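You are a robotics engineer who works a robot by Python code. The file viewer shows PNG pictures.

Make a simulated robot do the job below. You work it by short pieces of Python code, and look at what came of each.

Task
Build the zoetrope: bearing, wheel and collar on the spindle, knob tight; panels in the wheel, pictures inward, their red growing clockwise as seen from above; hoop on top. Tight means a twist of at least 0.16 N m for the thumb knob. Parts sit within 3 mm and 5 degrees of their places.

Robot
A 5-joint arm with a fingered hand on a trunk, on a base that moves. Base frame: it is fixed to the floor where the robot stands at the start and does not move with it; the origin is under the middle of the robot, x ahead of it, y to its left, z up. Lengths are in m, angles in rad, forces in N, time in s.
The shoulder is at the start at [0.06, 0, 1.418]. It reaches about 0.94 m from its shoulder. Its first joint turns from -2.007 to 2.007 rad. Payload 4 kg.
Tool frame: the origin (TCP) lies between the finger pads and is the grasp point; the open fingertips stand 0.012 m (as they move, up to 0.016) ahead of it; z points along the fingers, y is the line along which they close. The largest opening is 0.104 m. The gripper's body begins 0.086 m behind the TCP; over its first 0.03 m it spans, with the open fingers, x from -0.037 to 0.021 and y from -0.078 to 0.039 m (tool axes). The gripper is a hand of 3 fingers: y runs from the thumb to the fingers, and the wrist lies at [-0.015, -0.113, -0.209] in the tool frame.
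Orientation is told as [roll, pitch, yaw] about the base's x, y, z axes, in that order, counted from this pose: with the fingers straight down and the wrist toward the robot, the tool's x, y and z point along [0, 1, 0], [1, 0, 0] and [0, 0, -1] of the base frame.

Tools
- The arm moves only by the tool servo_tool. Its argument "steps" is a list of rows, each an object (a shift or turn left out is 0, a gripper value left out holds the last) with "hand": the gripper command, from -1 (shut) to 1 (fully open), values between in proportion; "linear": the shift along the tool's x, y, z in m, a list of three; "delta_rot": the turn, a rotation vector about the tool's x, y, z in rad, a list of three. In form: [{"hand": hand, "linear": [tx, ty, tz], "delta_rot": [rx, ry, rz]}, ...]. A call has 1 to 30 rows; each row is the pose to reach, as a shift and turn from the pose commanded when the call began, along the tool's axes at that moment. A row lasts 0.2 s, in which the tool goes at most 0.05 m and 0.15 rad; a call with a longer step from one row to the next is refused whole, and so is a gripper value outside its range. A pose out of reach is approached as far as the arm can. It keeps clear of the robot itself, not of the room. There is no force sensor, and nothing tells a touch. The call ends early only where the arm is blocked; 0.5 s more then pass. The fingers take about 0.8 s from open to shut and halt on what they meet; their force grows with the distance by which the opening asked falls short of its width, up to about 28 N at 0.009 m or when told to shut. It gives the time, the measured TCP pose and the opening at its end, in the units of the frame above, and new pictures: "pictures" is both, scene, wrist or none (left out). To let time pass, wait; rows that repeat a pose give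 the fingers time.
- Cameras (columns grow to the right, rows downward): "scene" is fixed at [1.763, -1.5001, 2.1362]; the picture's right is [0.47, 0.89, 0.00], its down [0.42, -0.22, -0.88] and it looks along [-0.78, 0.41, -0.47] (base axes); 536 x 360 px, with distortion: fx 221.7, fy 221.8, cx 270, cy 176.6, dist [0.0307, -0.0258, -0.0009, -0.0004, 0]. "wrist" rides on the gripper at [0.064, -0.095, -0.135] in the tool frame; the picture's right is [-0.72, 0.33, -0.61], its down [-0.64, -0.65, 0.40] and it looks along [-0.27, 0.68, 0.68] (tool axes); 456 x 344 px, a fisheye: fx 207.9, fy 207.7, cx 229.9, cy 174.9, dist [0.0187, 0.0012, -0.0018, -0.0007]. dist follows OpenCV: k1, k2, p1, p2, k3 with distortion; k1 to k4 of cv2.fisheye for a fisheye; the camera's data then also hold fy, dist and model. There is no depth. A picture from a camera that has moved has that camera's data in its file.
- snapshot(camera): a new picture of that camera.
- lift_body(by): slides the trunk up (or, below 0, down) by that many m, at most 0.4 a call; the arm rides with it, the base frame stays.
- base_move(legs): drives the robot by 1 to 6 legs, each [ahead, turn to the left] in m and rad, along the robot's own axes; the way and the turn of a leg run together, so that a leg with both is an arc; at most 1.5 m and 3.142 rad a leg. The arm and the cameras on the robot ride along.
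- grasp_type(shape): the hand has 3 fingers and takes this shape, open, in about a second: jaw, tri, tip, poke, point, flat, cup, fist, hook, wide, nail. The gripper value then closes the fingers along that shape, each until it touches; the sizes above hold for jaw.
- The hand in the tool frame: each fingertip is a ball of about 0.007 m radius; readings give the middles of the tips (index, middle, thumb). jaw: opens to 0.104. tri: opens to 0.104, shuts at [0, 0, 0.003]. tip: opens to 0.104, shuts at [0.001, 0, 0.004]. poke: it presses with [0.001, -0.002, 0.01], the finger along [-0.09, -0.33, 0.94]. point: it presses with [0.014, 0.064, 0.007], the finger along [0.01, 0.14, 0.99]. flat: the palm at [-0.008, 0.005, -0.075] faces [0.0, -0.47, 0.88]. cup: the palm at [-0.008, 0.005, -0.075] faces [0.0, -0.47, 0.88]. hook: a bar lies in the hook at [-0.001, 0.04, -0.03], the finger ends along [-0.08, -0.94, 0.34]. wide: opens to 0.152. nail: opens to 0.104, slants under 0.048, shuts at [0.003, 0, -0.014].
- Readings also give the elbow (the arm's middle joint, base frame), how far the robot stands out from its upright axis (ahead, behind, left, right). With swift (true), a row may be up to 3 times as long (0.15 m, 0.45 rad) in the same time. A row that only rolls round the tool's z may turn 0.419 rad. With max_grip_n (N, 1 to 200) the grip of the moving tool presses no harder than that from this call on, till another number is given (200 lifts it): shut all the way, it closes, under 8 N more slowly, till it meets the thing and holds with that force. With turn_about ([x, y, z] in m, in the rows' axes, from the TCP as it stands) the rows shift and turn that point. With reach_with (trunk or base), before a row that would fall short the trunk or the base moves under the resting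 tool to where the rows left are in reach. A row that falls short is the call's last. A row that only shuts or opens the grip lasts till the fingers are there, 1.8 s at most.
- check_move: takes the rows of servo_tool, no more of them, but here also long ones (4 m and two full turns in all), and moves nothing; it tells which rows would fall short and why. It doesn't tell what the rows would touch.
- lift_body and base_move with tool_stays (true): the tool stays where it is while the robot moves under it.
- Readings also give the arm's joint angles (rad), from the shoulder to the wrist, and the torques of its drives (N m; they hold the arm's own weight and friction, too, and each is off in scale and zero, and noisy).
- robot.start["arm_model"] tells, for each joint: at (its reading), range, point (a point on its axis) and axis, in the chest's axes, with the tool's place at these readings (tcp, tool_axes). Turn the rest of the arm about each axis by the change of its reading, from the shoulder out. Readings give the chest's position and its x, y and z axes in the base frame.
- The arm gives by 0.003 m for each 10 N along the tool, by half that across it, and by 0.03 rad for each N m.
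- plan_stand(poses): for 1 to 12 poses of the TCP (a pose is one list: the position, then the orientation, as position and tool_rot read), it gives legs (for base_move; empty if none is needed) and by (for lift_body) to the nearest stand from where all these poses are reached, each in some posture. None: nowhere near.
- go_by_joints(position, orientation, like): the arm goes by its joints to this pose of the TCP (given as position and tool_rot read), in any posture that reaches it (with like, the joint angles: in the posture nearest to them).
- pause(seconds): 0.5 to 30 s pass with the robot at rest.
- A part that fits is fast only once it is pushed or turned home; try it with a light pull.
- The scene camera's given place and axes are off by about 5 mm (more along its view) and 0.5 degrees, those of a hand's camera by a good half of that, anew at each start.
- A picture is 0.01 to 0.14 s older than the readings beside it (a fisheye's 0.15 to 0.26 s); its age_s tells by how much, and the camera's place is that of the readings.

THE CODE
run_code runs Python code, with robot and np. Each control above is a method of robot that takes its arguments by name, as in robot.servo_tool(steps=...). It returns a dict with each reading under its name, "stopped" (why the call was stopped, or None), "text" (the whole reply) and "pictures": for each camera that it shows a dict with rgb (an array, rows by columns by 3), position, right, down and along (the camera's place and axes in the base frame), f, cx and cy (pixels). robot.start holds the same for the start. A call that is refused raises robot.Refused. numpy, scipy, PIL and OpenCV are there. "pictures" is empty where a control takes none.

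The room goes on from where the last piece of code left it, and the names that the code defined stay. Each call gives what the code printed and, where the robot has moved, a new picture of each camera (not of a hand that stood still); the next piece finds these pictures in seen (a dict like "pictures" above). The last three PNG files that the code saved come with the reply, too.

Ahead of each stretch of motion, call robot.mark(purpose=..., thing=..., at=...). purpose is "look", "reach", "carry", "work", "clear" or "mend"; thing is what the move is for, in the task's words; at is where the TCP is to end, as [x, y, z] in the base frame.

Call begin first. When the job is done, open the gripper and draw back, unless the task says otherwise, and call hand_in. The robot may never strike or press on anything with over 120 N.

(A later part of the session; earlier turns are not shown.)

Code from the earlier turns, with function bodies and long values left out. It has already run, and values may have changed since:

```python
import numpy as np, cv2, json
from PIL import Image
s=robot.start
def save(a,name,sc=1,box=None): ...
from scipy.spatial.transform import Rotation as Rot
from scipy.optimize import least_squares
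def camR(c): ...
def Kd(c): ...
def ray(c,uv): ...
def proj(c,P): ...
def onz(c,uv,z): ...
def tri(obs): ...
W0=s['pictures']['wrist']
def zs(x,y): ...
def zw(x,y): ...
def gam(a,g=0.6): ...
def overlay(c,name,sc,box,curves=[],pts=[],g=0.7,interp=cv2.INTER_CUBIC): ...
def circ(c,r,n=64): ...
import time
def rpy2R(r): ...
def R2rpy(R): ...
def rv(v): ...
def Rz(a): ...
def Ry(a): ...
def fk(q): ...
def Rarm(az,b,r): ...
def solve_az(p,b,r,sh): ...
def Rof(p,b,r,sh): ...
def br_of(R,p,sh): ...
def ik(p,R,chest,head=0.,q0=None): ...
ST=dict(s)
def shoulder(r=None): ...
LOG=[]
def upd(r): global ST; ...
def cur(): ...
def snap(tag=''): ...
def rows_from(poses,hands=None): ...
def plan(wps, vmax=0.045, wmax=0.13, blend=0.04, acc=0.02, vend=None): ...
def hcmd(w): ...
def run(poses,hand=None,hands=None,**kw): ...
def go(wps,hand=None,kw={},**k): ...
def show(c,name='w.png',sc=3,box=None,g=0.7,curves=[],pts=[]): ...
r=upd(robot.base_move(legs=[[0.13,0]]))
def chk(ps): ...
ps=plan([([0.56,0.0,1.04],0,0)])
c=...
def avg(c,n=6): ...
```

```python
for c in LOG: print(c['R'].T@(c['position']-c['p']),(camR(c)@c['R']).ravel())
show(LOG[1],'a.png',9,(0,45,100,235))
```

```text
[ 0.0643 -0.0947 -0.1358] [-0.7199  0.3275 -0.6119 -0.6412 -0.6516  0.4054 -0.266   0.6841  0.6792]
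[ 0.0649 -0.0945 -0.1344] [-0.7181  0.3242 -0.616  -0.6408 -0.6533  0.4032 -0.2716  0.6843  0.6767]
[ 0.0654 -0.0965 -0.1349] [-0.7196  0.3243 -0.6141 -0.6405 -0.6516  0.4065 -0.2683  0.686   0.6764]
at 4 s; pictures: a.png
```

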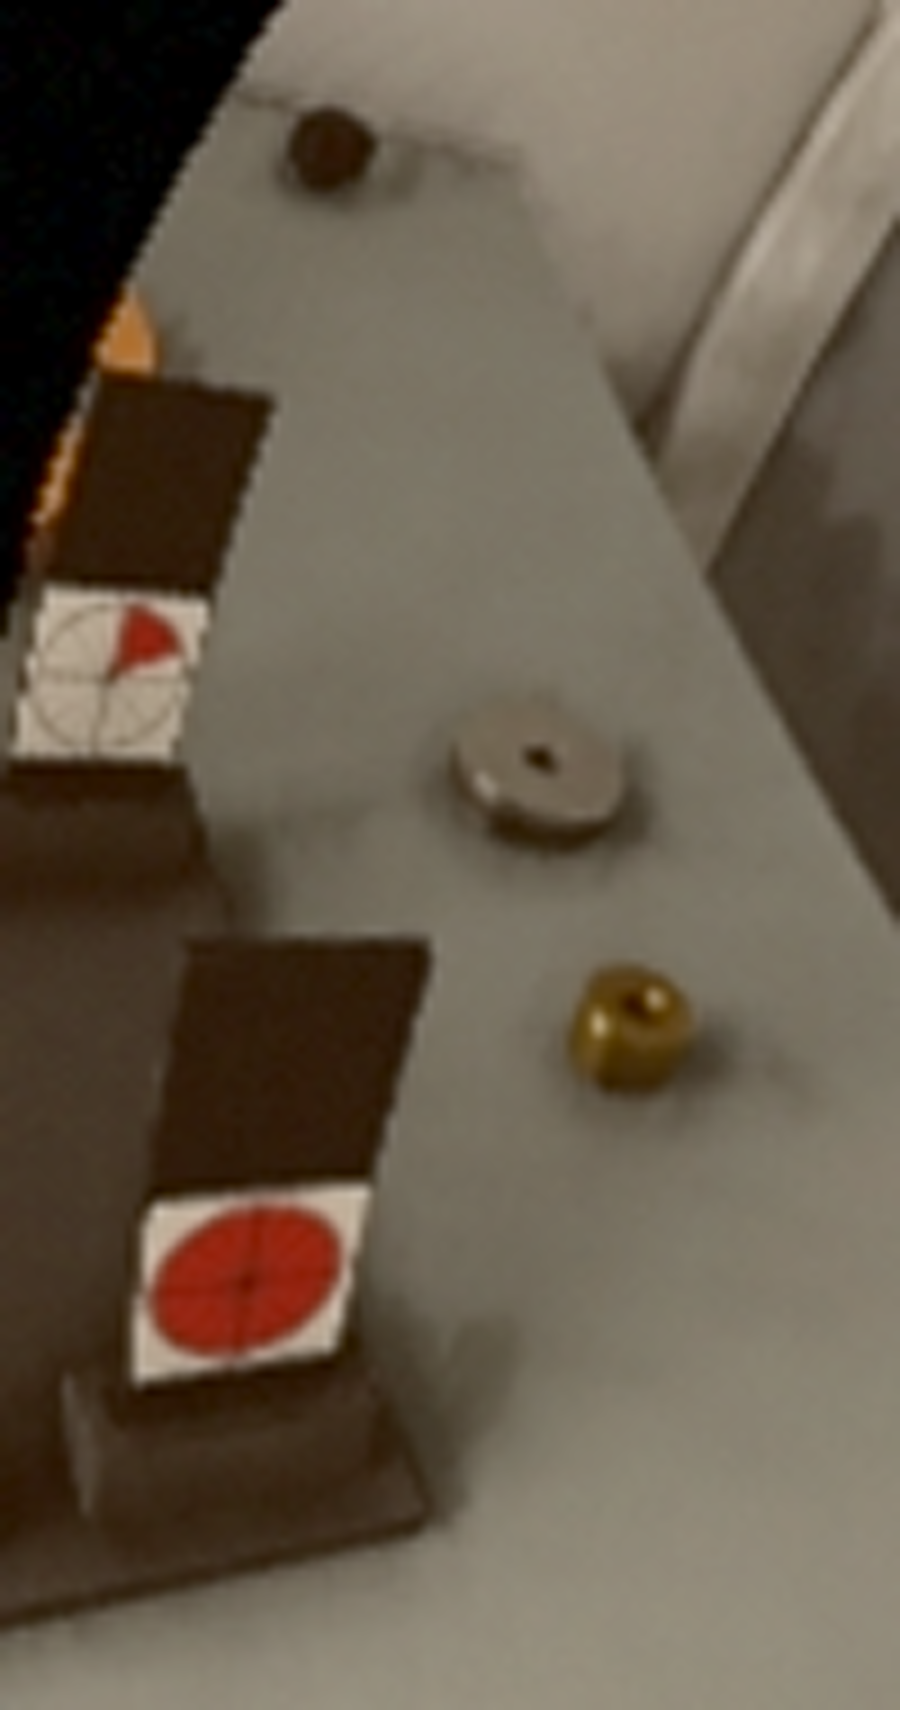

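```python
def Z(sc,box): return lambda x,y:np.array([box[0]+(x+.5)/sc-.5,box[1]+(y+.5)/sc-.5])
z0=Z(10,(0,40));z1=Z(9,(0,45));z2a=Z(8,(0,135));z2b=Z(14,(155,165));z2c=Z(6,(0,25));z3=Z(3,(0,0))
C0,C1,C2=LOG[:3]
F={'bearing hole':[(C1,z1(541,758)),(C2,z2b(330,322))],
'collar hole':[(C0,z0(815,793)),(C1,z1(642,1000)),(C2,z2b(320,803))],
'knob':[(C0,z0(512,125)),(C1,z1(331,150)),(C2,z2c(1075,390))],
'rear R top R':[(C0,z0(561,258)),(C1,z1(277,400)),(C2,z2a(1194,333))],
'rear R top L':[(C0,z0(428,220)),(C1,z1(103,374)),(C2,z2a(1055,303))],
'rear R pic TR':[(C0,z0(497,418)),(C1,z1(211,601)),(C2,z2a(1146,404))],
'rear R pic TL':[(C0,z0(354,394)),(C1,z1(43,586)),(C2,z2a(1010,384))],
'rear R pic BR':[(C0,z0(443,556)),(C1,z1(174,760)),(C2,z2a(1108,464))],
'rear R pic BL':[(C0,z0(309,524)),(C1,z1(12,757)),(C2,z2a(975,444))],
'front R top R':[(C0,z0(714,591)),(C1,z1(432,940)),(C2,z2a(1184,976))],
'plate corner':[(C0,z0(620,1112)),(C1,z1(430,1522)),(C2,z2a(1136,1064))],
'table corner':[(C0,z3(440,543)),(C2,z3(654,912))]}
for k,o in F.items(): print(k,*tri(o))
```

```text
bearing hole [0.7034 0.0035 0.8108] [array([-1.,  0.]), array([0.9, 0.2])]
collar hole [ 0.6367 -0.0306  0.8143] [array([-0.3, -0.2]), array([-1.3,  0.4]), array([1.4, 0.3])]
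knob [0.9601 0.1588 0.8118] [array([-0.4,  0.2]), array([-0.4, -0.3]), array([1. , 0.2])]
rear R top R [0.6346 0.0654 0.8918] [array([-0.3,  0. ]), array([-1.6, -0.2]), array([1.8, 0.5])]
rear R top L [0.6204 0.0905 0.8918] [array([-0.3,  0.2]), array([-1.2, -0.4]), array([1.4, 0.4])]
rear R pic TR [0.6329 0.0644 0.8586] [array([-0.8,  0.1]), array([-0.8, -0.5]), array([1.6, 0.6])]
rear R pic TL [0.6173 0.0901 0.8584] [array([-0.2, -0. ]), array([-1.2, -0. ]), array([1.3, 0.3])]
rear R pic BR [0.6299 0.0633 0.8306] [array([-0.5, -0.1]), array([-1.1, -0.1]), array([1.5, 0.4])]
rear R pic BL [0.6131 0.0888 0.8326] [array([-0.4,  0.4]), array([-1.5, -0.9]), array([1.8, 0.6])]
front R top R [0.5299 0.0046 0.8933] [array([-0.6, -0.3]), array([-2.1,  0.3]), array([2.2, 0.6])]
plate corner [ 0.5261 -0.0143  0.8035] [array([-0.3,  0.1]), array([-1.5, -0.1]), array([1.4, 0.5])]
table corner [ 0.5318 -0.1895  0.7992] [array([-1.2,  0.1]), array([1.1, 0.5])]
at 4 s; pictures: none, as the robot has not moved
```

```python
robot.mark(purpose='reach',thing='bearing',at=[0.703,0.004,0.813])
ps=plan([([0.685,0.004,1.04],0,0)])
if chk(ps):
    run(ps,hand=hcmd(0.055));c=snap('over bearing hi');avg(c,4)
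    r=upd(robot.lift_body(by=-0.16));c=snap('over bearing');avg(c)
    print(ST['fingertips'],ST['chest position'])
    show(LOG[-2],'a.png');show(c,'b.png',pts=[c['p']+c['R']@t for t in c['tips']])
```

```text
at [0.6837 0.0045 1.0414] err mm [-1.3  0.5  1.4] rot err [ 0.004 -0.002 -0.005] grip 0.0539 t 5.2
pic 3 over bearing hi [0.6837 0.0045 1.0414] [ 0.004 -0.002 -0.029] 0.0539
frame diff 8.49030795253638
pic 4 over bearing [0.6849 0.0036 0.8824] [ 0.004 -0.002 -0.029] 0.0545
frame diff 1.0955371107031144
[[0.0055, 0.0353, 0.0039], [-0.011, 0.0344, 0.0025], [-0.0003, -0.0347, 0.0032]] [0.1294, 0.0012, 1.2583]
at 8 s; pictures: scene, wrist, a.png, b.png
```

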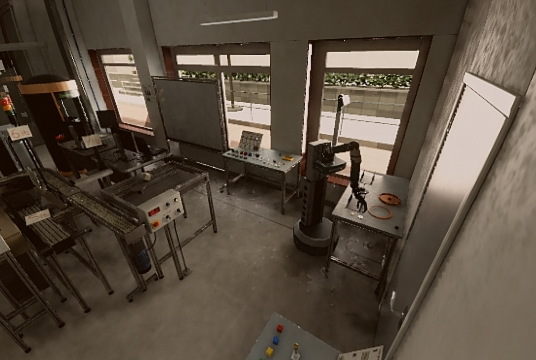

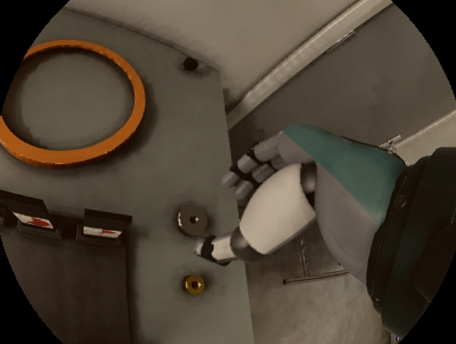

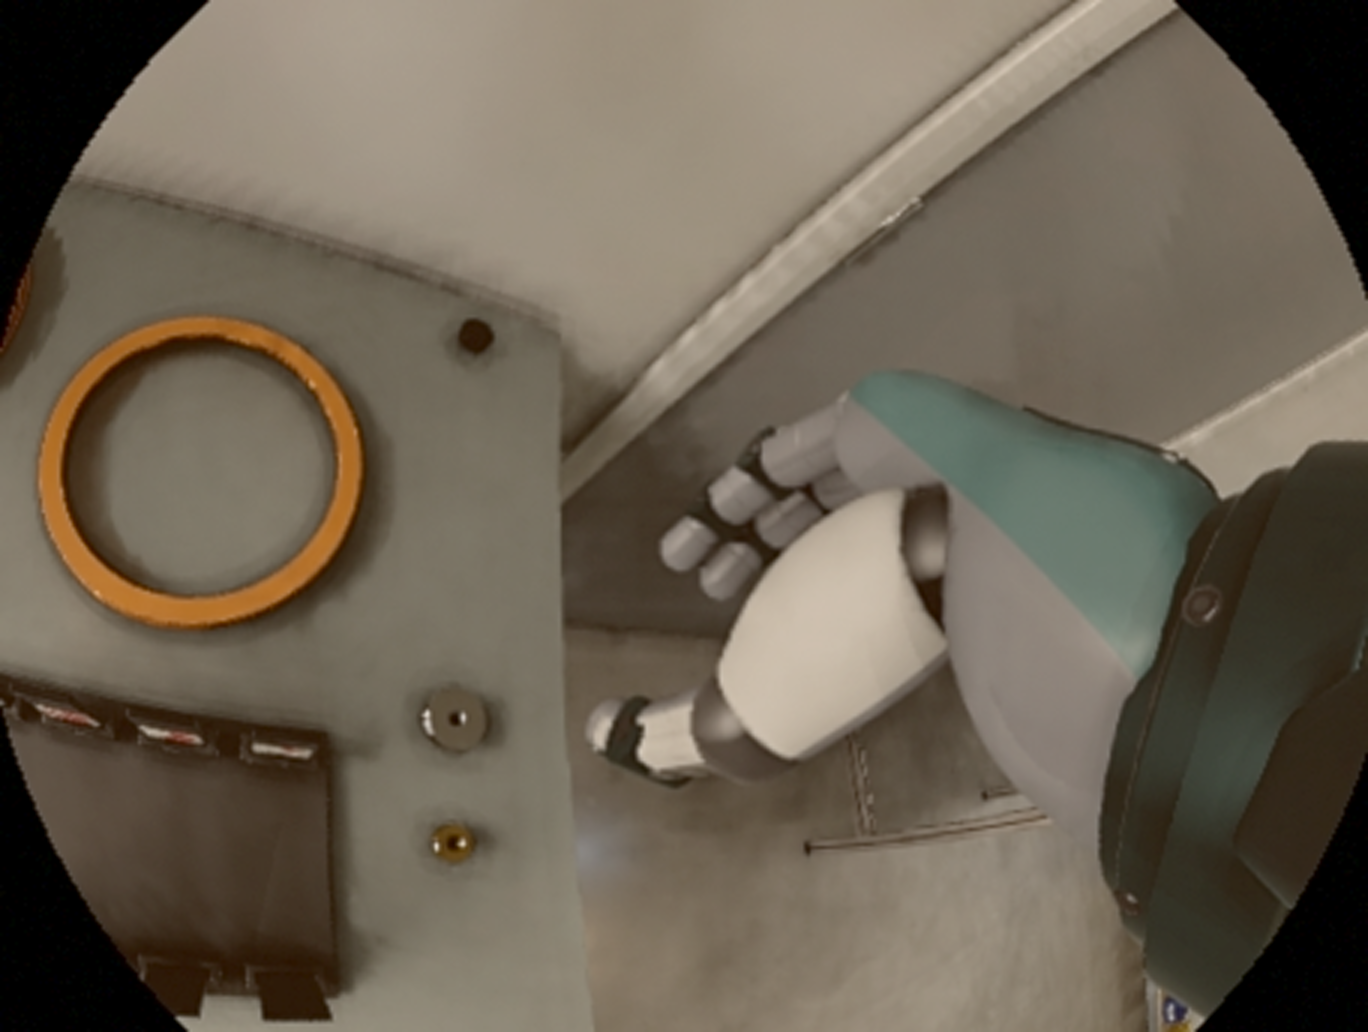

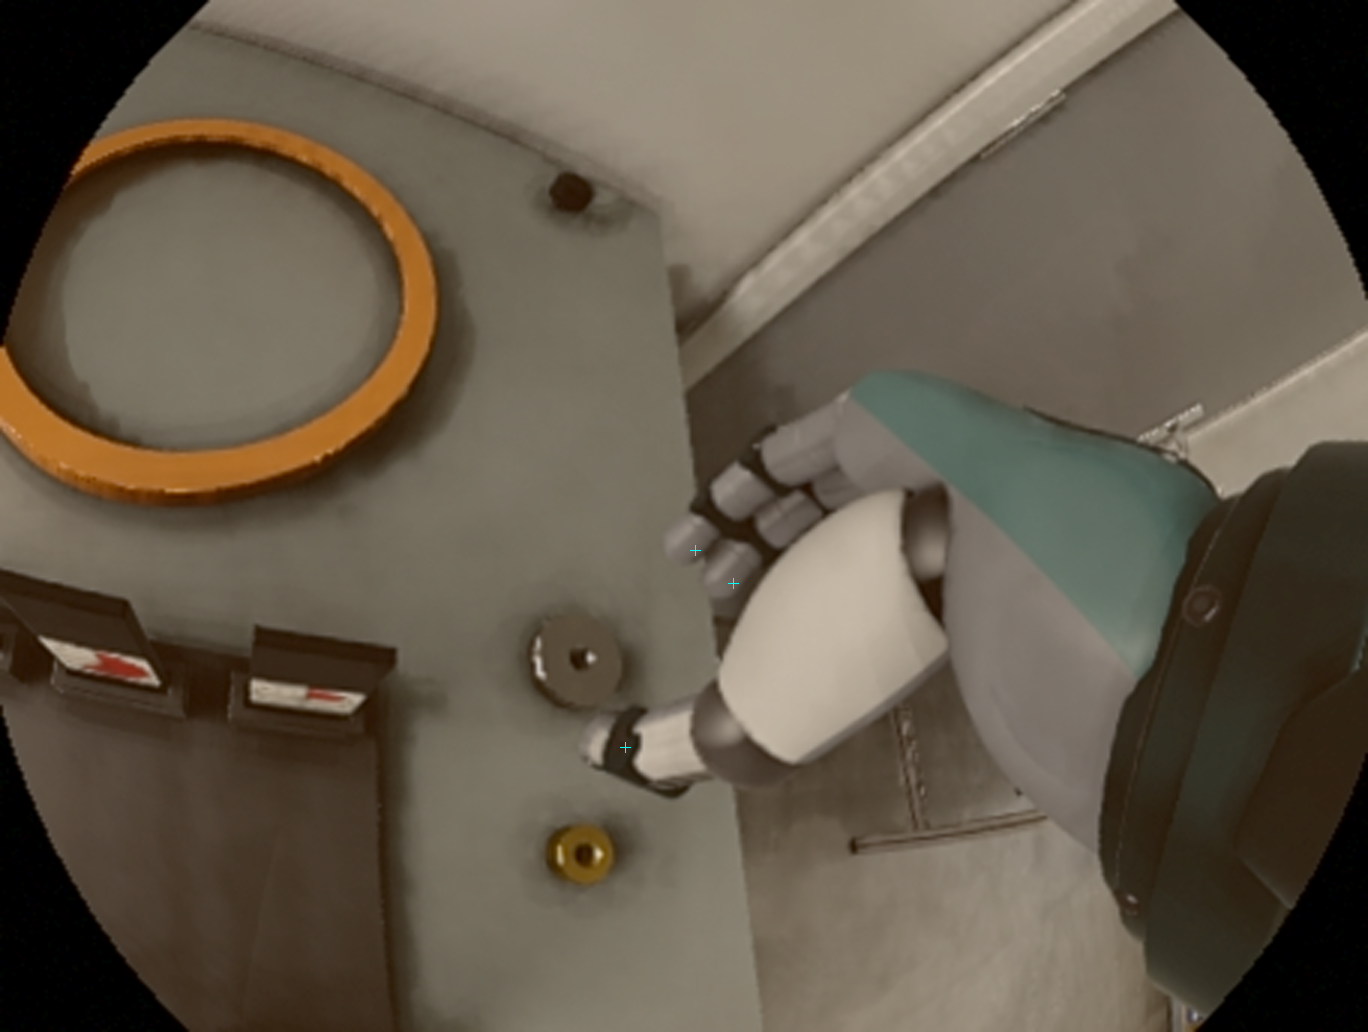

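```python
C3,C4=LOG[3:5]
show(C3,'a.png',9,(50,215,190,344),g=0.55)
show(C4,'b.png',9,(70,165,260,305),g=0.55)
show(C4,'c.png',8,(160,40,240,90),g=0.55)
```

```text
at 8 s; pictures: a.png, b.png, c.png
```

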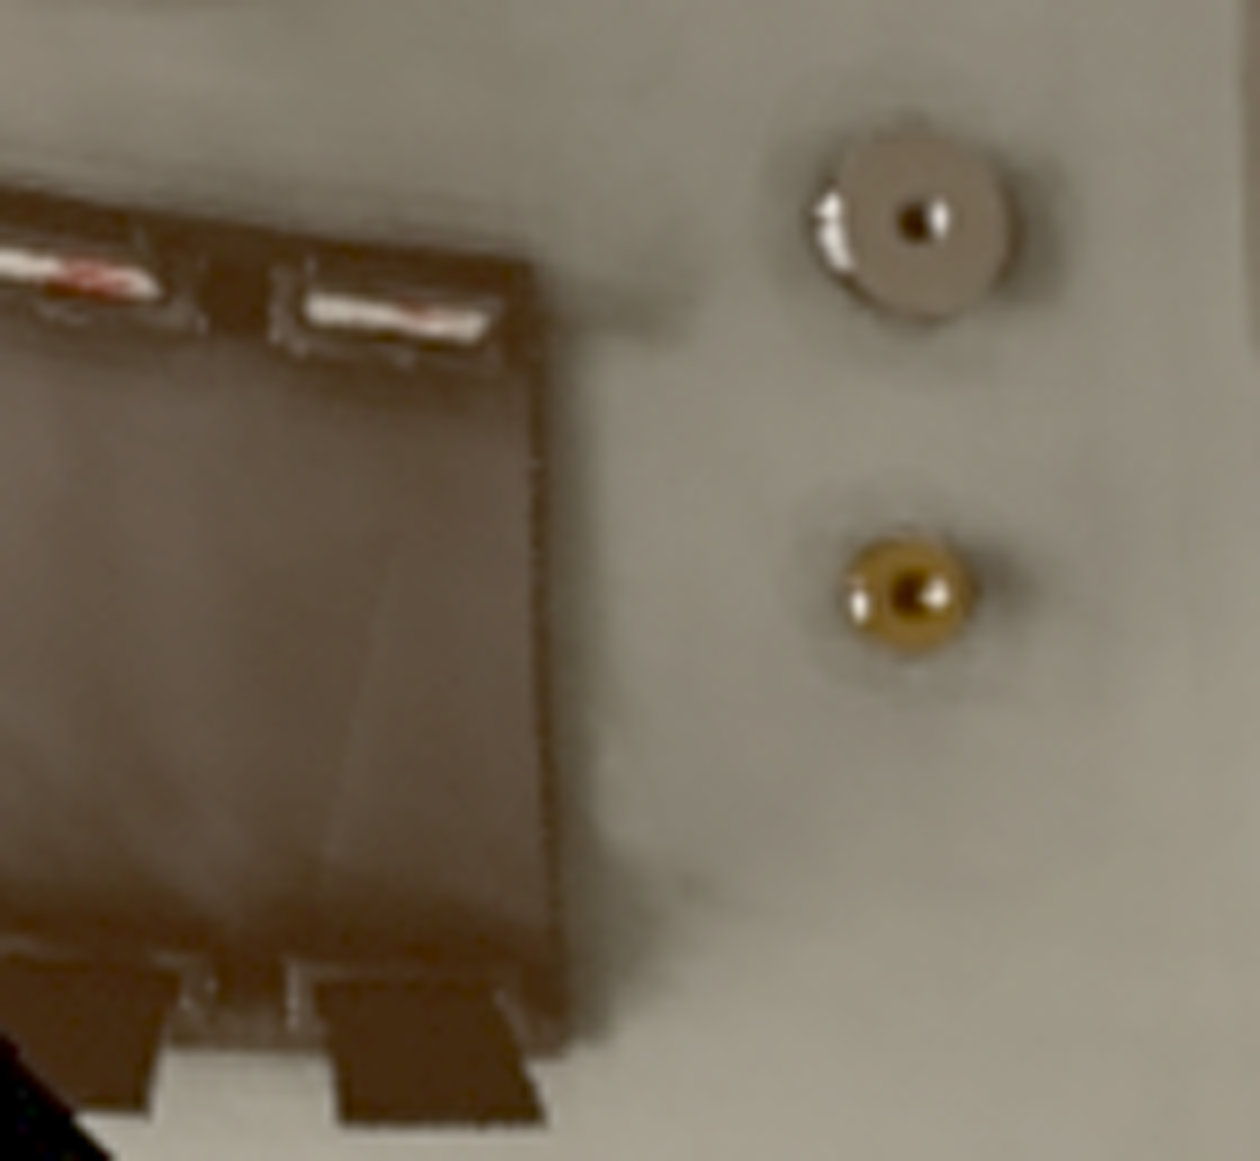

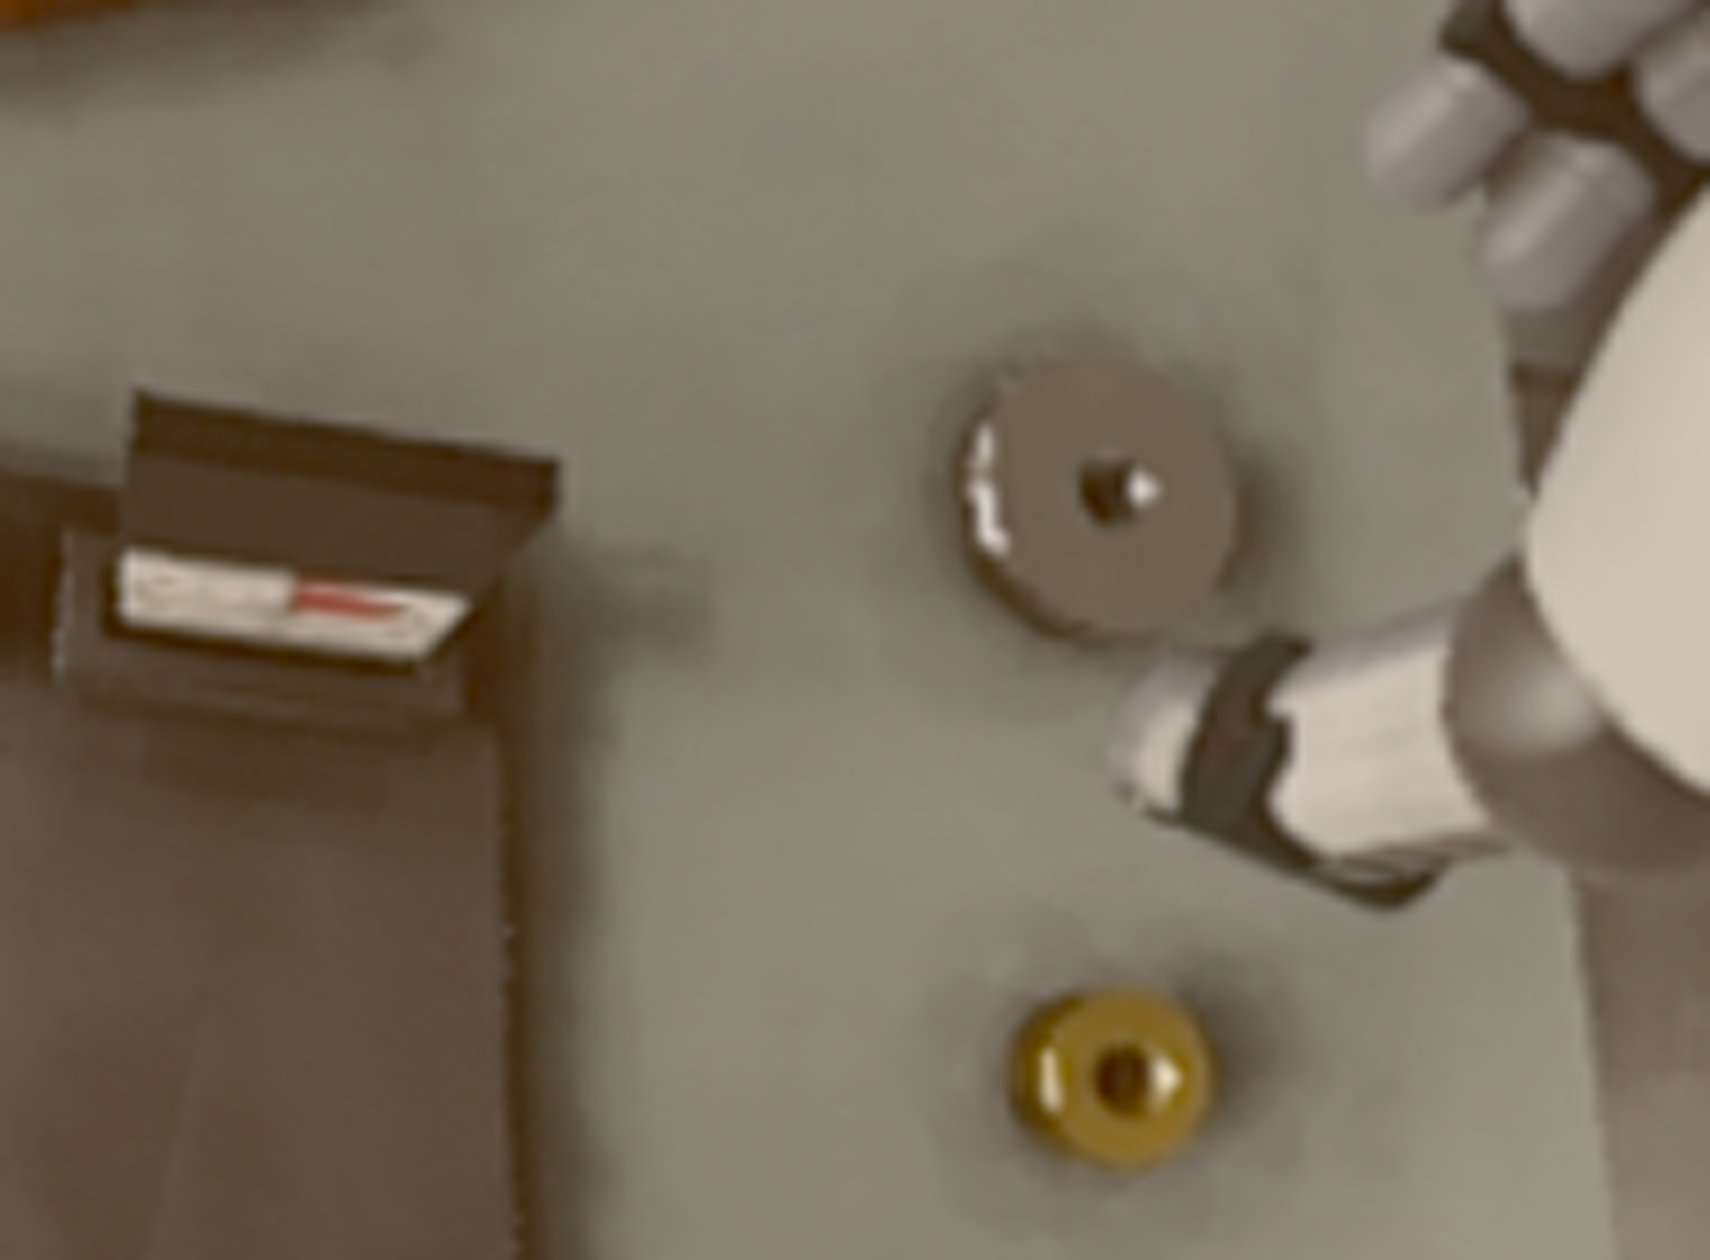

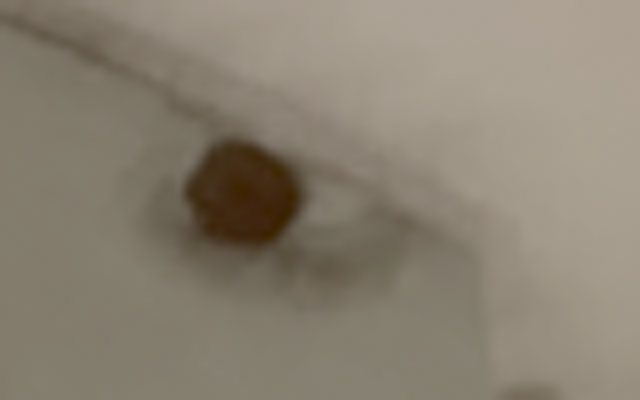

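```python
def nominal():
    t=np.mean([c['R'].T@(c['position']-c['p']) for c in LOG],0)
    R=Rot.from_matrix([c['R'].T@camR(c).T for c in LOG]).mean().as_matrix()
    return t,R
TN,RN=nominal();print(TN,RN.T)
def toolpose(c):
    Rc=Rot.from_matrix(camR(c).T).as_matrix()@RN.T; pc=c['position']-Rc@TN
    return (pc+c['p'])/2,Rot.from_matrix([Rc,c['R']]).mean().as_matrix()
MOUNT=np.zeros(6)
def cam(c,m=None,d=None):
    m=MOUNT if m is None else m
    if 'tp' not in c: c['tp']=toolpose(c)
    p,R=c['tp']; d=c.get('d',np.zeros(6)) if d is None else d
    p=p+d[:3];R=rv(d[3:])@R; Rc=R@rv(m[3:])@RN
    o=dict(c);o.update(position=p+R@(TN+m[:3]),right=Rc[:,0],down=Rc[:,1],along=Rc[:,2],p=p,R=R);return o
z3a=Z(9,(50,215));z4b=Z(9,(70,165));z4c=Z(8,(160,40))
IDX={id(c):i for i,c in enumerate(LOG)}
PT={k:[(IDX[id(c)],uv) for c,uv in o] for k,o in F.items()}
PT['bearing hole']+=[(3,z3a(924,221)),(4,z4b(1114,491))]
PT['collar hole']+=[(3,z3a(917,595)),(4,z4b(1134,1079))]
PT['knob']+=[(3,z3(475.5,335.5)),(4,z4c(243,193))]
PT['rear R top R']+=[(4,z4b(560,478))]
PT['rear R top L']+=[(4,z4b(135,412))]
PT['rear R pic TR']+=[(4,z4b(476,599)),(3,z3a(494,316))]
PT['rear R pic TL']+=[(4,z4b(121,550)),(3,z3a(308,295))]
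PT['rear R pic BR']+=[(4,z4b(420,660)),(3,z3a(476,343))]
PT['rear R pic BL']+=[(4,z4b(119,622)),(3,z3a(305,321))]
PT['front R top R']+=[(3,z3a(547,1122))]
PT['plate corner']+=[(3,z3a(567,1055))]
PT['foot']=[(2,z3(813,800)),(3,z3(808,848)),(4,z3(854,847))]
TIPS=[(4,0,z4b(1428,148)),(4,1,z4b(1540,252)),(0,0,z3(707,497)),(0,1,z3(742,530)),(0,2,z3(573,828)),(4,2,z4b(1185,735))]
def BA(PT,TIPS,wt=1.0):
    global MOUNT
    ks=list(PT);ids=sorted({i for o in PT.values() for i,_ in o})
    x0=np.r_[MOUNT,np.zeros(6*len(ids)),np.concatenate([tri([(cam(LOG[i]),uv) for i,uv in PT[k]])[0] for k in ks])]
    def f(x):
        m=x[:6];D=x[6:6+6*len(ids)].reshape(-1,6);P=x[6+6*len(ids):].reshape(-1,3)
        cs={i:cam(LOG[i],m,D[j]) for j,i in enumerate(ids)}
        r=[m/np.r_[[.003]*3,[.005]*3],(D/np.r_[[.0005]*3,[.0016]*3]).ravel()]
        for k,p in zip(ks,P):
            for i,uv in PT[k]: r.append((proj(cs[i],p)-uv)/0.4)
        for i,j,uv in TIPS:
            c=cam(LOG[i],m); r.append((proj(c,c['p']+c['R']@c['tips'][j])-uv)/1.5*wt)
        return np.concatenate(r)
    o=least_squares(f,x0,loss='soft_l1',x_scale='jac');x=o.x;MOUNT=x[:6]
    sd=np.sqrt(np.diag(np.linalg.inv(o.jac.T@o.jac)))
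    for j,i in enumerate(ids): LOG[i]['d']=x[6+6*j:12+6*j]
    P=dict(zip(ks,x[6+6*len(ids):].reshape(-1,3)))
    print('mount',MOUNT,'sd',sd[:6],'cost',o.cost,len(o.fun));print(x[6:6+6*len(ids)].reshape(-1,6))
    for k in ks: print(k,P[k],[tuple(np.round(proj(cam(LOG[i]),P[k])-uv,1).tolist()) for i,uv in PT[k]])
    for i,j,uv in TIPS: c=cam(LOG[i]);print(i,j,proj(c,c['p']+c['R']@c['tips'][j])-uv)
    return P
P=BA(PT,TIPS,0.0);P=BA(PT,TIPS,1.0)
```

```text
[ 0.0645 -0.0959 -0.135 ] [[-0.7189  0.3265 -0.6137]
 [-0.6414 -0.6518  0.4046]
 [-0.2679  0.6845  0.678 ]]
mount [-0.0022 -0.0013 -0.0017 -0.0013 -0.0015  0.0021] sd [0.0031 0.002  0.0031 0.003  0.0026 0.004 ] cost 21.168815759994725 158
[[ 0.0001  0.0001  0.0002  0.0002  0.      0.0008]
 [-0.0002  0.0001 -0.      0.0002 -0.0003 -0.0005]
 [-0.0004 -0.0014  0.0002 -0.0008  0.     -0.    ]
 [ 0.0001  0.0002 -0.0005  0.0001  0.0003 -0.0006]
 [ 0.0003  0.0001  0.      0.0001 -0.0004  0.0005]]
bearing hole [0.7018 0.     0.812 ] [(0.4, 0.1), (0.0, -0.1), (-0.3, 0.1), (-0.0, -0.1)]
collar hole [ 0.635  -0.0336  0.815 ] [(0.3, -0.4), (0.1, 0.3), (0.2, -0.1), (-0.2, 0.1), (-0.1, -0.1)]
knob [0.9601 0.1565 0.8121] [(-0.4, 0.1), (0.1, -0.1), (0.1, -0.3), (-0.1, 0.2), (0.1, 0.0)]
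rear R top R [0.6322 0.0628 0.8928] [(0.2, -0.1), (-0.2, 0.0), (0.1, 0.2), (-0.0, -0.1)]
rear R top L [0.6174 0.0881 0.8929] [(0.0, 0.0), (-0.1, -0.2), (-0.6, 0.3), (0.2, -0.0)]
rear R pic TR [0.6303 0.0615 0.8596] [(-0.2, 0.1), (0.6, -0.1), (0.1, 0.5), (-0.1, -0.2), (-0.1, 0.1)]
rear R pic TL [0.6151 0.0876 0.8591] [(0.3, -0.1), (0.1, 0.2), (-0.3, -0.1), (-0.0, -0.1), (0.1, 0.1)]
rear R pic BR [0.629  0.0612 0.8304] [(-0.2, -0.0), (0.0, 0.0), (0.0, -0.4), (0.0, 0.4), (-0.0, -0.3)]
rear R pic BL [0.6138 0.0871 0.8306] [(-0.3, 0.9), (-0.2, -0.4), (0.5, -0.7), (-0.1, 0.2), (0.3, 0.0)]
front R top R [0.5275 0.0022 0.8943] [(0.1, -0.4), (-0.2, 0.2), (0.3, 0.2), (-0.0, -0.2)]
plate corner [ 0.5228 -0.0168  0.8049] [(0.2, -0.0), (-0.1, -0.1), (-0.3, 0.5), (0.2, -0.3)]
table corner [ 0.5303 -0.1939  0.7994] [(-0.3, 0.0), (0.3, 0.1)]
foot [ 1.122  -1.1263 -0.    ] [(-0.1, 0.1), (-0.0, 0.3), (0.1, -0.4)]
4 0 [-1.1539  0.8991]
4 1 [-0.9304 -0.028 ]
0 0 [-0.9218  0.9022]
0 1 [-1.7837 -0.1268]
0 2 [-0.601 -1.48 ]
4 2 [1.8354 0.6332]
mount [-0.0026 -0.0009 -0.0003 -0.0006 -0.0014  0.0004] sd [0.001  0.0011 0.0014 0.0028 0.0025 0.0028] cost 23.075618737411702 158
[[ 0.0001  0.0001  0.0002  0.0002 -0.      0.0007]
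 [-0.0002  0.0002 -0.0001  0.0002 -0.0003 -0.0003]
 [-0.0003 -0.0016  0.0003 -0.0008 -0.     -0.    ]
 [ 0.0001  0.0001 -0.0005  0.      0.0003 -0.0006]
 [ 0.0003  0.0001  0.      0.     -0.0004  0.0005]]
bearing hole [ 0.7021 -0.0002  0.8105] [(0.4, 0.1), (0.0, -0.1), (-0.3, 0.1), (-0.0, -0.1)]
collar hole [ 0.6353 -0.0339  0.8137] [(0.3, -0.3), (0.0, 0.4), (0.2, -0.1), (-0.2, 0.1), (-0.1, -0.1)]
knob [0.9603 0.1568 0.8104] [(-0.4, 0.1), (0.1, -0.1), (0.1, -0.4), (-0.1, 0.2), (0.1, 0.0)]
rear R top R [0.6324 0.0625 0.8914] [(0.2, -0.1), (-0.2, 0.0), (0.2, 0.2), (-0.0, -0.1)]
rear R top L [0.6176 0.0878 0.8916] [(0.0, 0.0), (-0.1, -0.2), (-0.6, 0.3), (0.2, -0.0)]
rear R pic TR [0.6305 0.0612 0.8582] [(-0.2, 0.1), (0.6, -0.1), (0.1, 0.5), (-0.1, -0.2), (-0.1, 0.1)]
rear R pic TL [0.6153 0.0872 0.8578] [(0.3, -0.1), (0.1, 0.2), (-0.3, -0.1), (-0.0, -0.1), (0.1, 0.1)]
rear R pic BR [0.6292 0.0609 0.8291] [(-0.2, -0.0), (0.0, 0.0), (0.0, -0.4), (0.0, 0.4), (0.0, -0.3)]
rear R pic BL [0.614  0.0867 0.8293] [(-0.3, 0.9), (-0.2, -0.4), (0.5, -0.7), (-0.1, 0.2), (0.3, 0.0)]
front R top R [0.5279 0.0017 0.8931] [(0.1, -0.4), (-0.3, 0.2), (0.3, 0.2), (-0.0, -0.2)]
plate corner [ 0.5232 -0.0173  0.8037] [(0.2, -0.0), (-0.1, -0.1), (-0.3, 0.5), (0.2, -0.3)]
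table corner [ 0.531  -0.1943  0.7982] [(-0.3, 0.0), (0.3, 0.1)]
foot [ 1.1238 -1.1258 -0.0018] [(-0.1, 0.1), (-0.0, 0.3), (0.1, -0.5)]
4 0 [-0.4501  0.527 ]
4 1 [-0.1663 -0.3043]
0 0 [-0.184   0.4782]
0 1 [-1.0087 -0.4621]
0 2 [-0.2381 -1.1948]
4 2 [2.3421 0.6794]
at 8 s; pictures: none, as the robot has not moved
```

```python
def crop(c,P,half=20,sc=14,curves=[],pts=[],g=0.55):
    u=np.round(proj(c,P)).astype(int);box=np.array([u[0]-half,u[1]-half,u[0]+half,u[1]+half])
    im=np.pad(gam(c['rgb'],g),((200,200),(200,200),(0,0)));b=np.clip(box+200,0,None)
    a=im[b[1]:b[3],b[0]:b[2]]
    if a.shape[:2]!=(2*half,2*half): a=np.zeros((2*half,2*half,3),np.uint8)
    a=np.ascontiguousarray(cv2.resize(a,None,fx=sc,fy=sc,interpolation=cv2.INTER_CUBIC))
    T=lambda P:((np.atleast_2d(proj(c,P))-box[:2]+.5)*sc-.5)
    for cu in curves: cv2.polylines(a,[np.round(T(cu)*16).astype(np.int32)],False,(0,255,0),1,cv2.LINE_AA,4)
    for p in pts:
        q=T(p)[0]; cv2.drawMarker(a,(int(round(q[0])),int(round(q[1]))),(0,255,255),cv2.MARKER_CROSS,10,1)
    return a
def grid(ims,n,name):
    ims=list(ims)+[np.zeros_like(ims[0])]*((-len(ims))%n)
    Image.fromarray(np.vstack([np.hstack(ims[i:i+n]) for i in range(0,len(ims),n)])).save(name)
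def cyl(x,y,z0,z1,r,ri=None): return [circ([x,y,z0],r),circ([x,y,z1],r)]+([circ([x,y,z1],ri)] if ri else [])
B=[0.7025,0.0];Cc=[0.6353,-0.0338]
grid([crop(cam(LOG[i]),B+[.805],20,11,cyl(*B,.7995,.8095,.018,.004)) for i in (1,2,4)]+[crop(cam(LOG[i]),Cc+[.805],20,11,cyl(*Cc,.7995,.8145,.01,.004)) for i in (0,1,4)],3,'a.png')
```

```text
at 8 s; pictures: a.png
```

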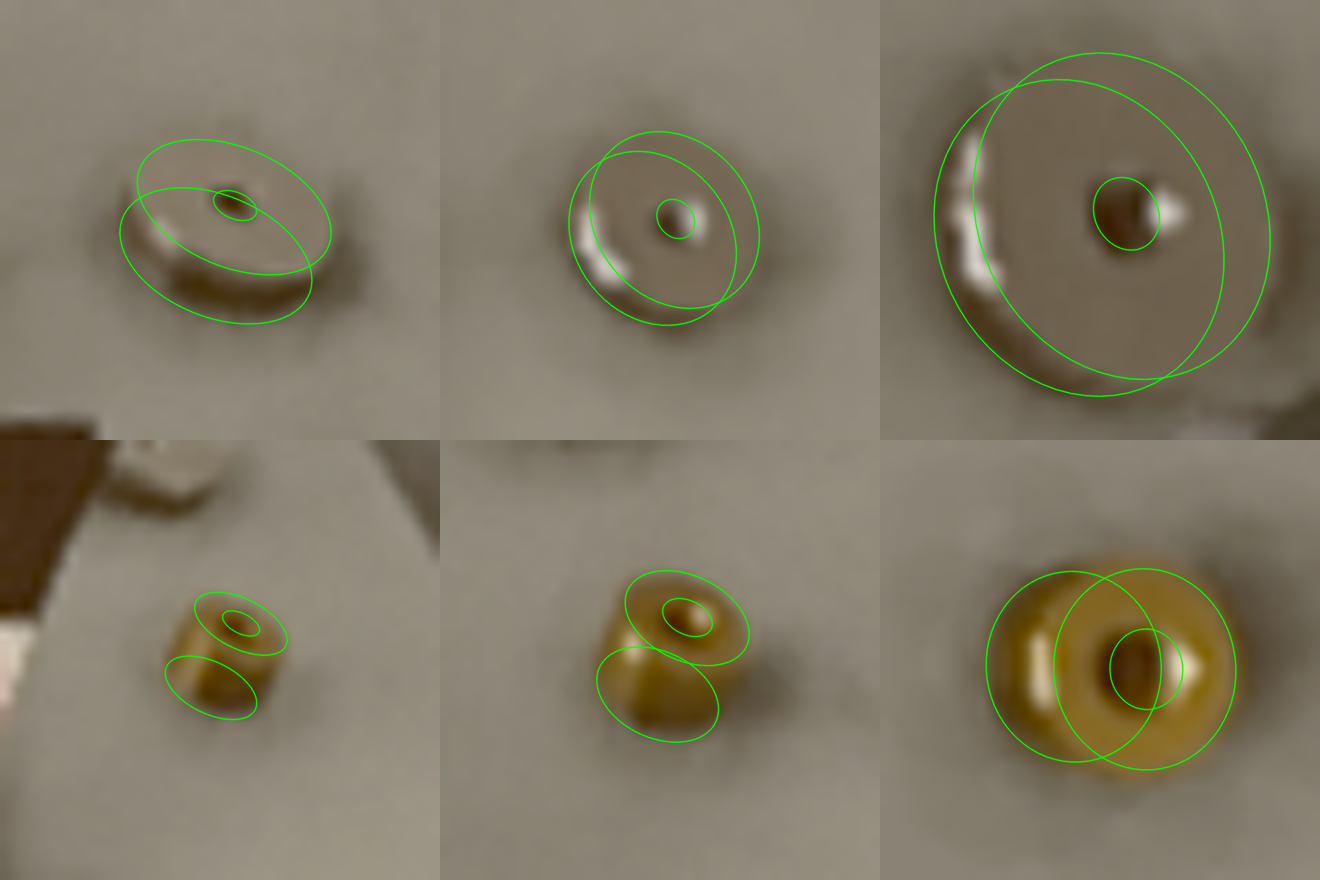

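```python
sh=shoulder()
def tcp_for(obj,off,b=0,r=0):
    # TCP so that obj lies at tool offset off
    p=np.array(obj,float)
    for _ in range(4): p=np.array(obj)-Rof(p,b,r,shoulder())@np.array(off)
    return p
g=tcp_for([0.7025,0,0.811],[-0.002,0.0005,0]);print(g)
ps=plan([(g+[0,0,0.03],0,0),(g,0,0)],vmax=0.025,acc=0.012,blend=0.015,vend=0.004)
run(ps);c=snap('at bearing');show(cam(c),'a.png',8,(160,160,290,290))
```

```text
[0.7021 0.002  0.811 ]
at [0.7011 0.0023 0.8118] err mm [-1.   0.3  0.8] rot err [ 0.002 -0.003  0.001] grip 0.0546 t 9.4
pic 5 at bearing [0.7011 0.0023 0.8118] [ 0.002 -0.003 -0.027] 0.0546
at 9 s; pictures: scene, wrist, a.png
```

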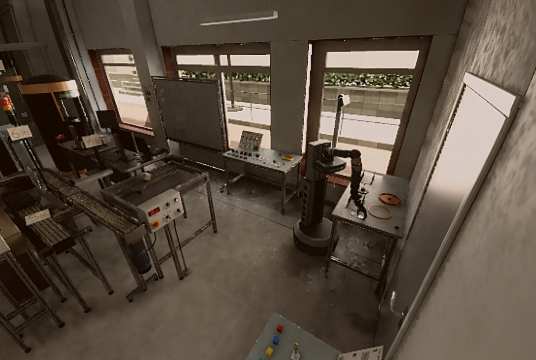

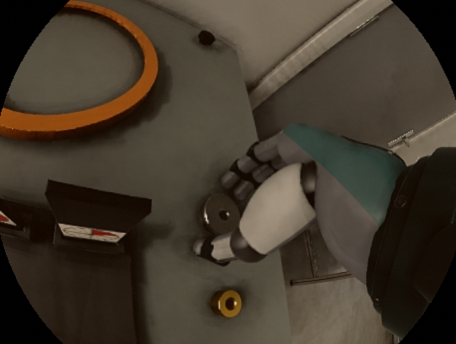

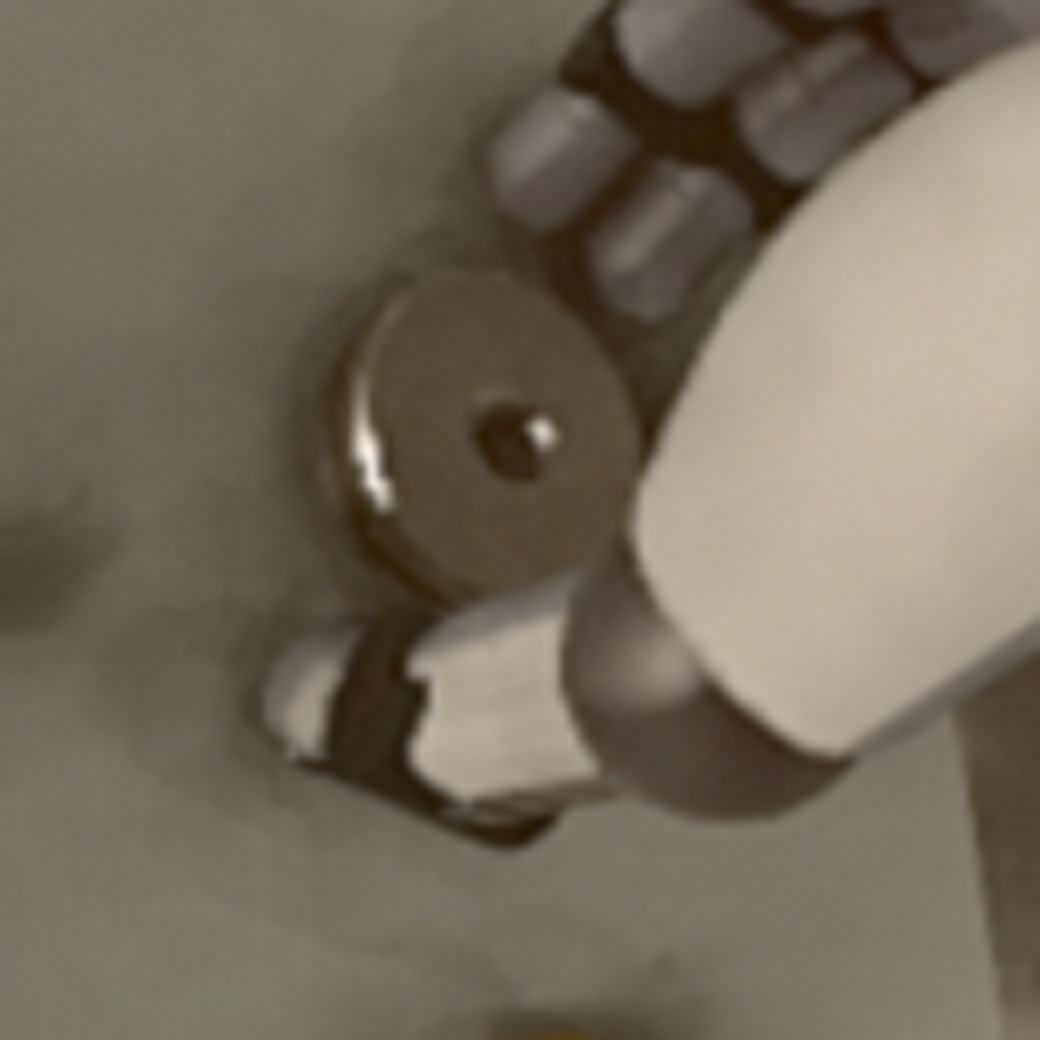

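```python
avg(c,4);print(ST['fingertips'],ST['joint torques'])
def grip(h,n=None,dz=0):
    kw={'max_grip_n':n} if n else {}
    rows=([{'linear':[0,0,dz]}] if dz else [])+[{'hand':h,'linear':[0,0,dz]}]
    r=upd(robot.servo_tool(steps=rows,**kw));print('grip',ST['grip_width'],ST['fingertips'],ST['position'],'t',ST['clock']);return r
grip(-1,12,0.001)
c=snap('bearing gripped');avg(c,4);print(ST['fingertips'],ST['joint torques']);show(cam(c),'a.png',8,(160,160,290,290))
```

```text
frame diff 0.885452791377669
[[0.0055, 0.0353, 0.0039], [-0.011, 0.0344, 0.0025], [-0.0003, -0.0347, 0.0032]] [0.08, -18.7, 0.24, -2.58, -0.03, -0.32, 0.16]
grip 0.0452 [[0.0058, 0.0271, 0.0033], [-0.0111, 0.0255, 0.0032], [0.0002, -0.033, 0.0034]] [0.7005, 0.0025, 0.8113] t 10.3
pic 6 bearing gripped [0.7005 0.0025 0.8113] [ 0.002  0.003 -0.027] 0.0452
frame diff 8.476633686930505
[[0.0058, 0.0271, 0.0033], [-0.0111, 0.0255, 0.0032], [0.0002, -0.033, 0.0034]] [0.33, -18.1, 0.2, -3.49, 0.0, -0.36, 0.23]
at 10 s; pictures: scene, wrist, a.png
```

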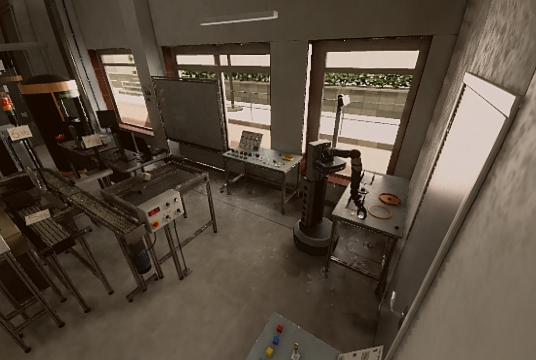

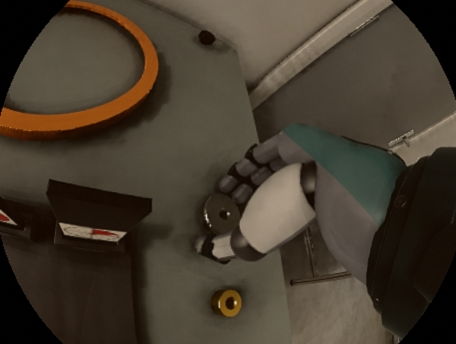

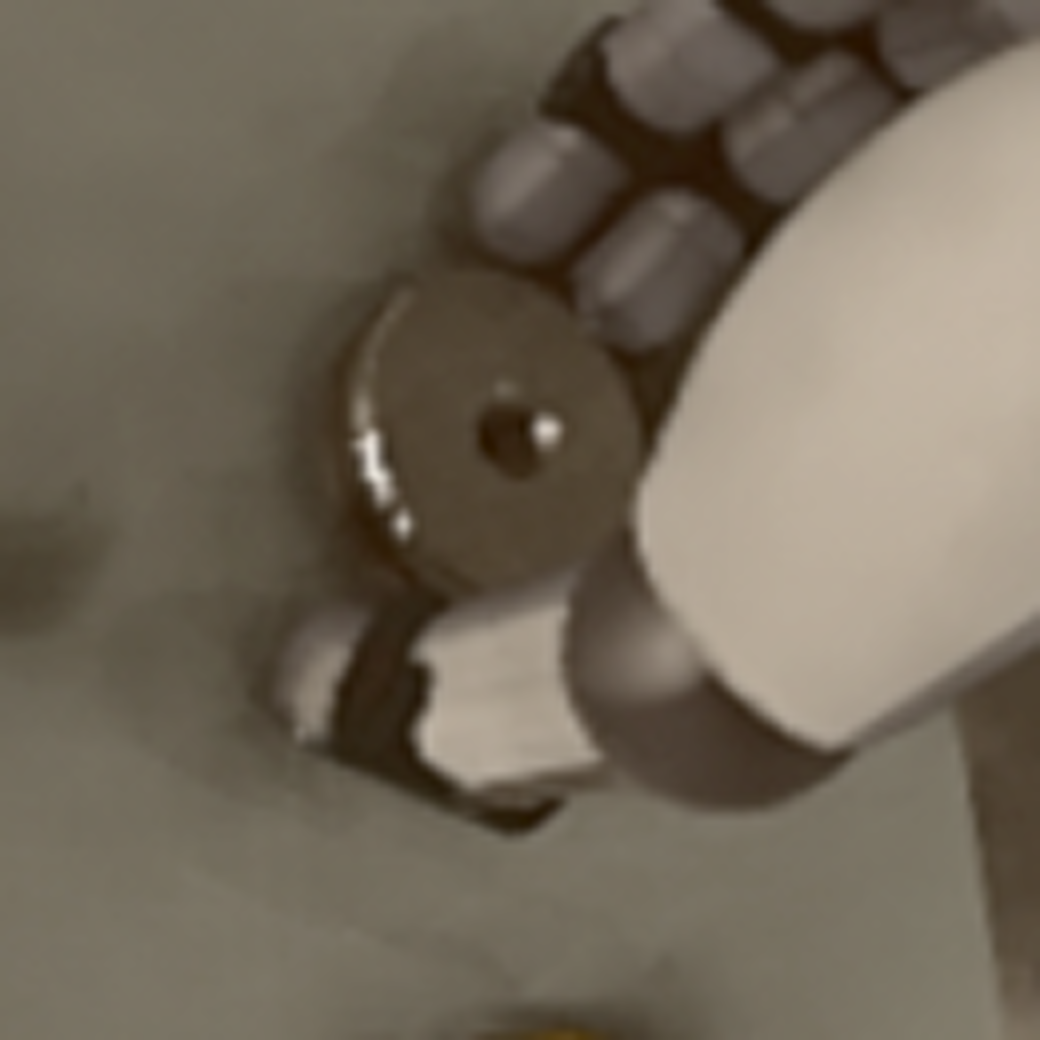

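```python
grip(-1,12,-0.0015)
c=snap('bearing gripped 2');avg(c,4);print(ST['fingertips'],ST['joint torques']);show(cam(c),'a.png',8,(160,160,290,290))
```

```text
grip 0.0301 [[0.0064, 0.0162, 0.0052], [-0.0106, 0.015, 0.0037], [-0.0001, -0.0341, 0.003]] [0.7023, 0.0029, 0.8125] t 11.2
pic 7 bearing gripped 2 [0.7023 0.0029 0.8125] [ 0.002 -0.006 -0.028] 0.0301
frame diff 4.715231028151774
[[0.0064, 0.0162, 0.0052], [-0.0106, 0.015, 0.0037], [-0.0001, -0.0341, 0.003]] [0.18, -16.73, 0.23, -1.16, -0.02, 0.27, 0.17]
at 11 s; pictures: scene, wrist, a.png
```

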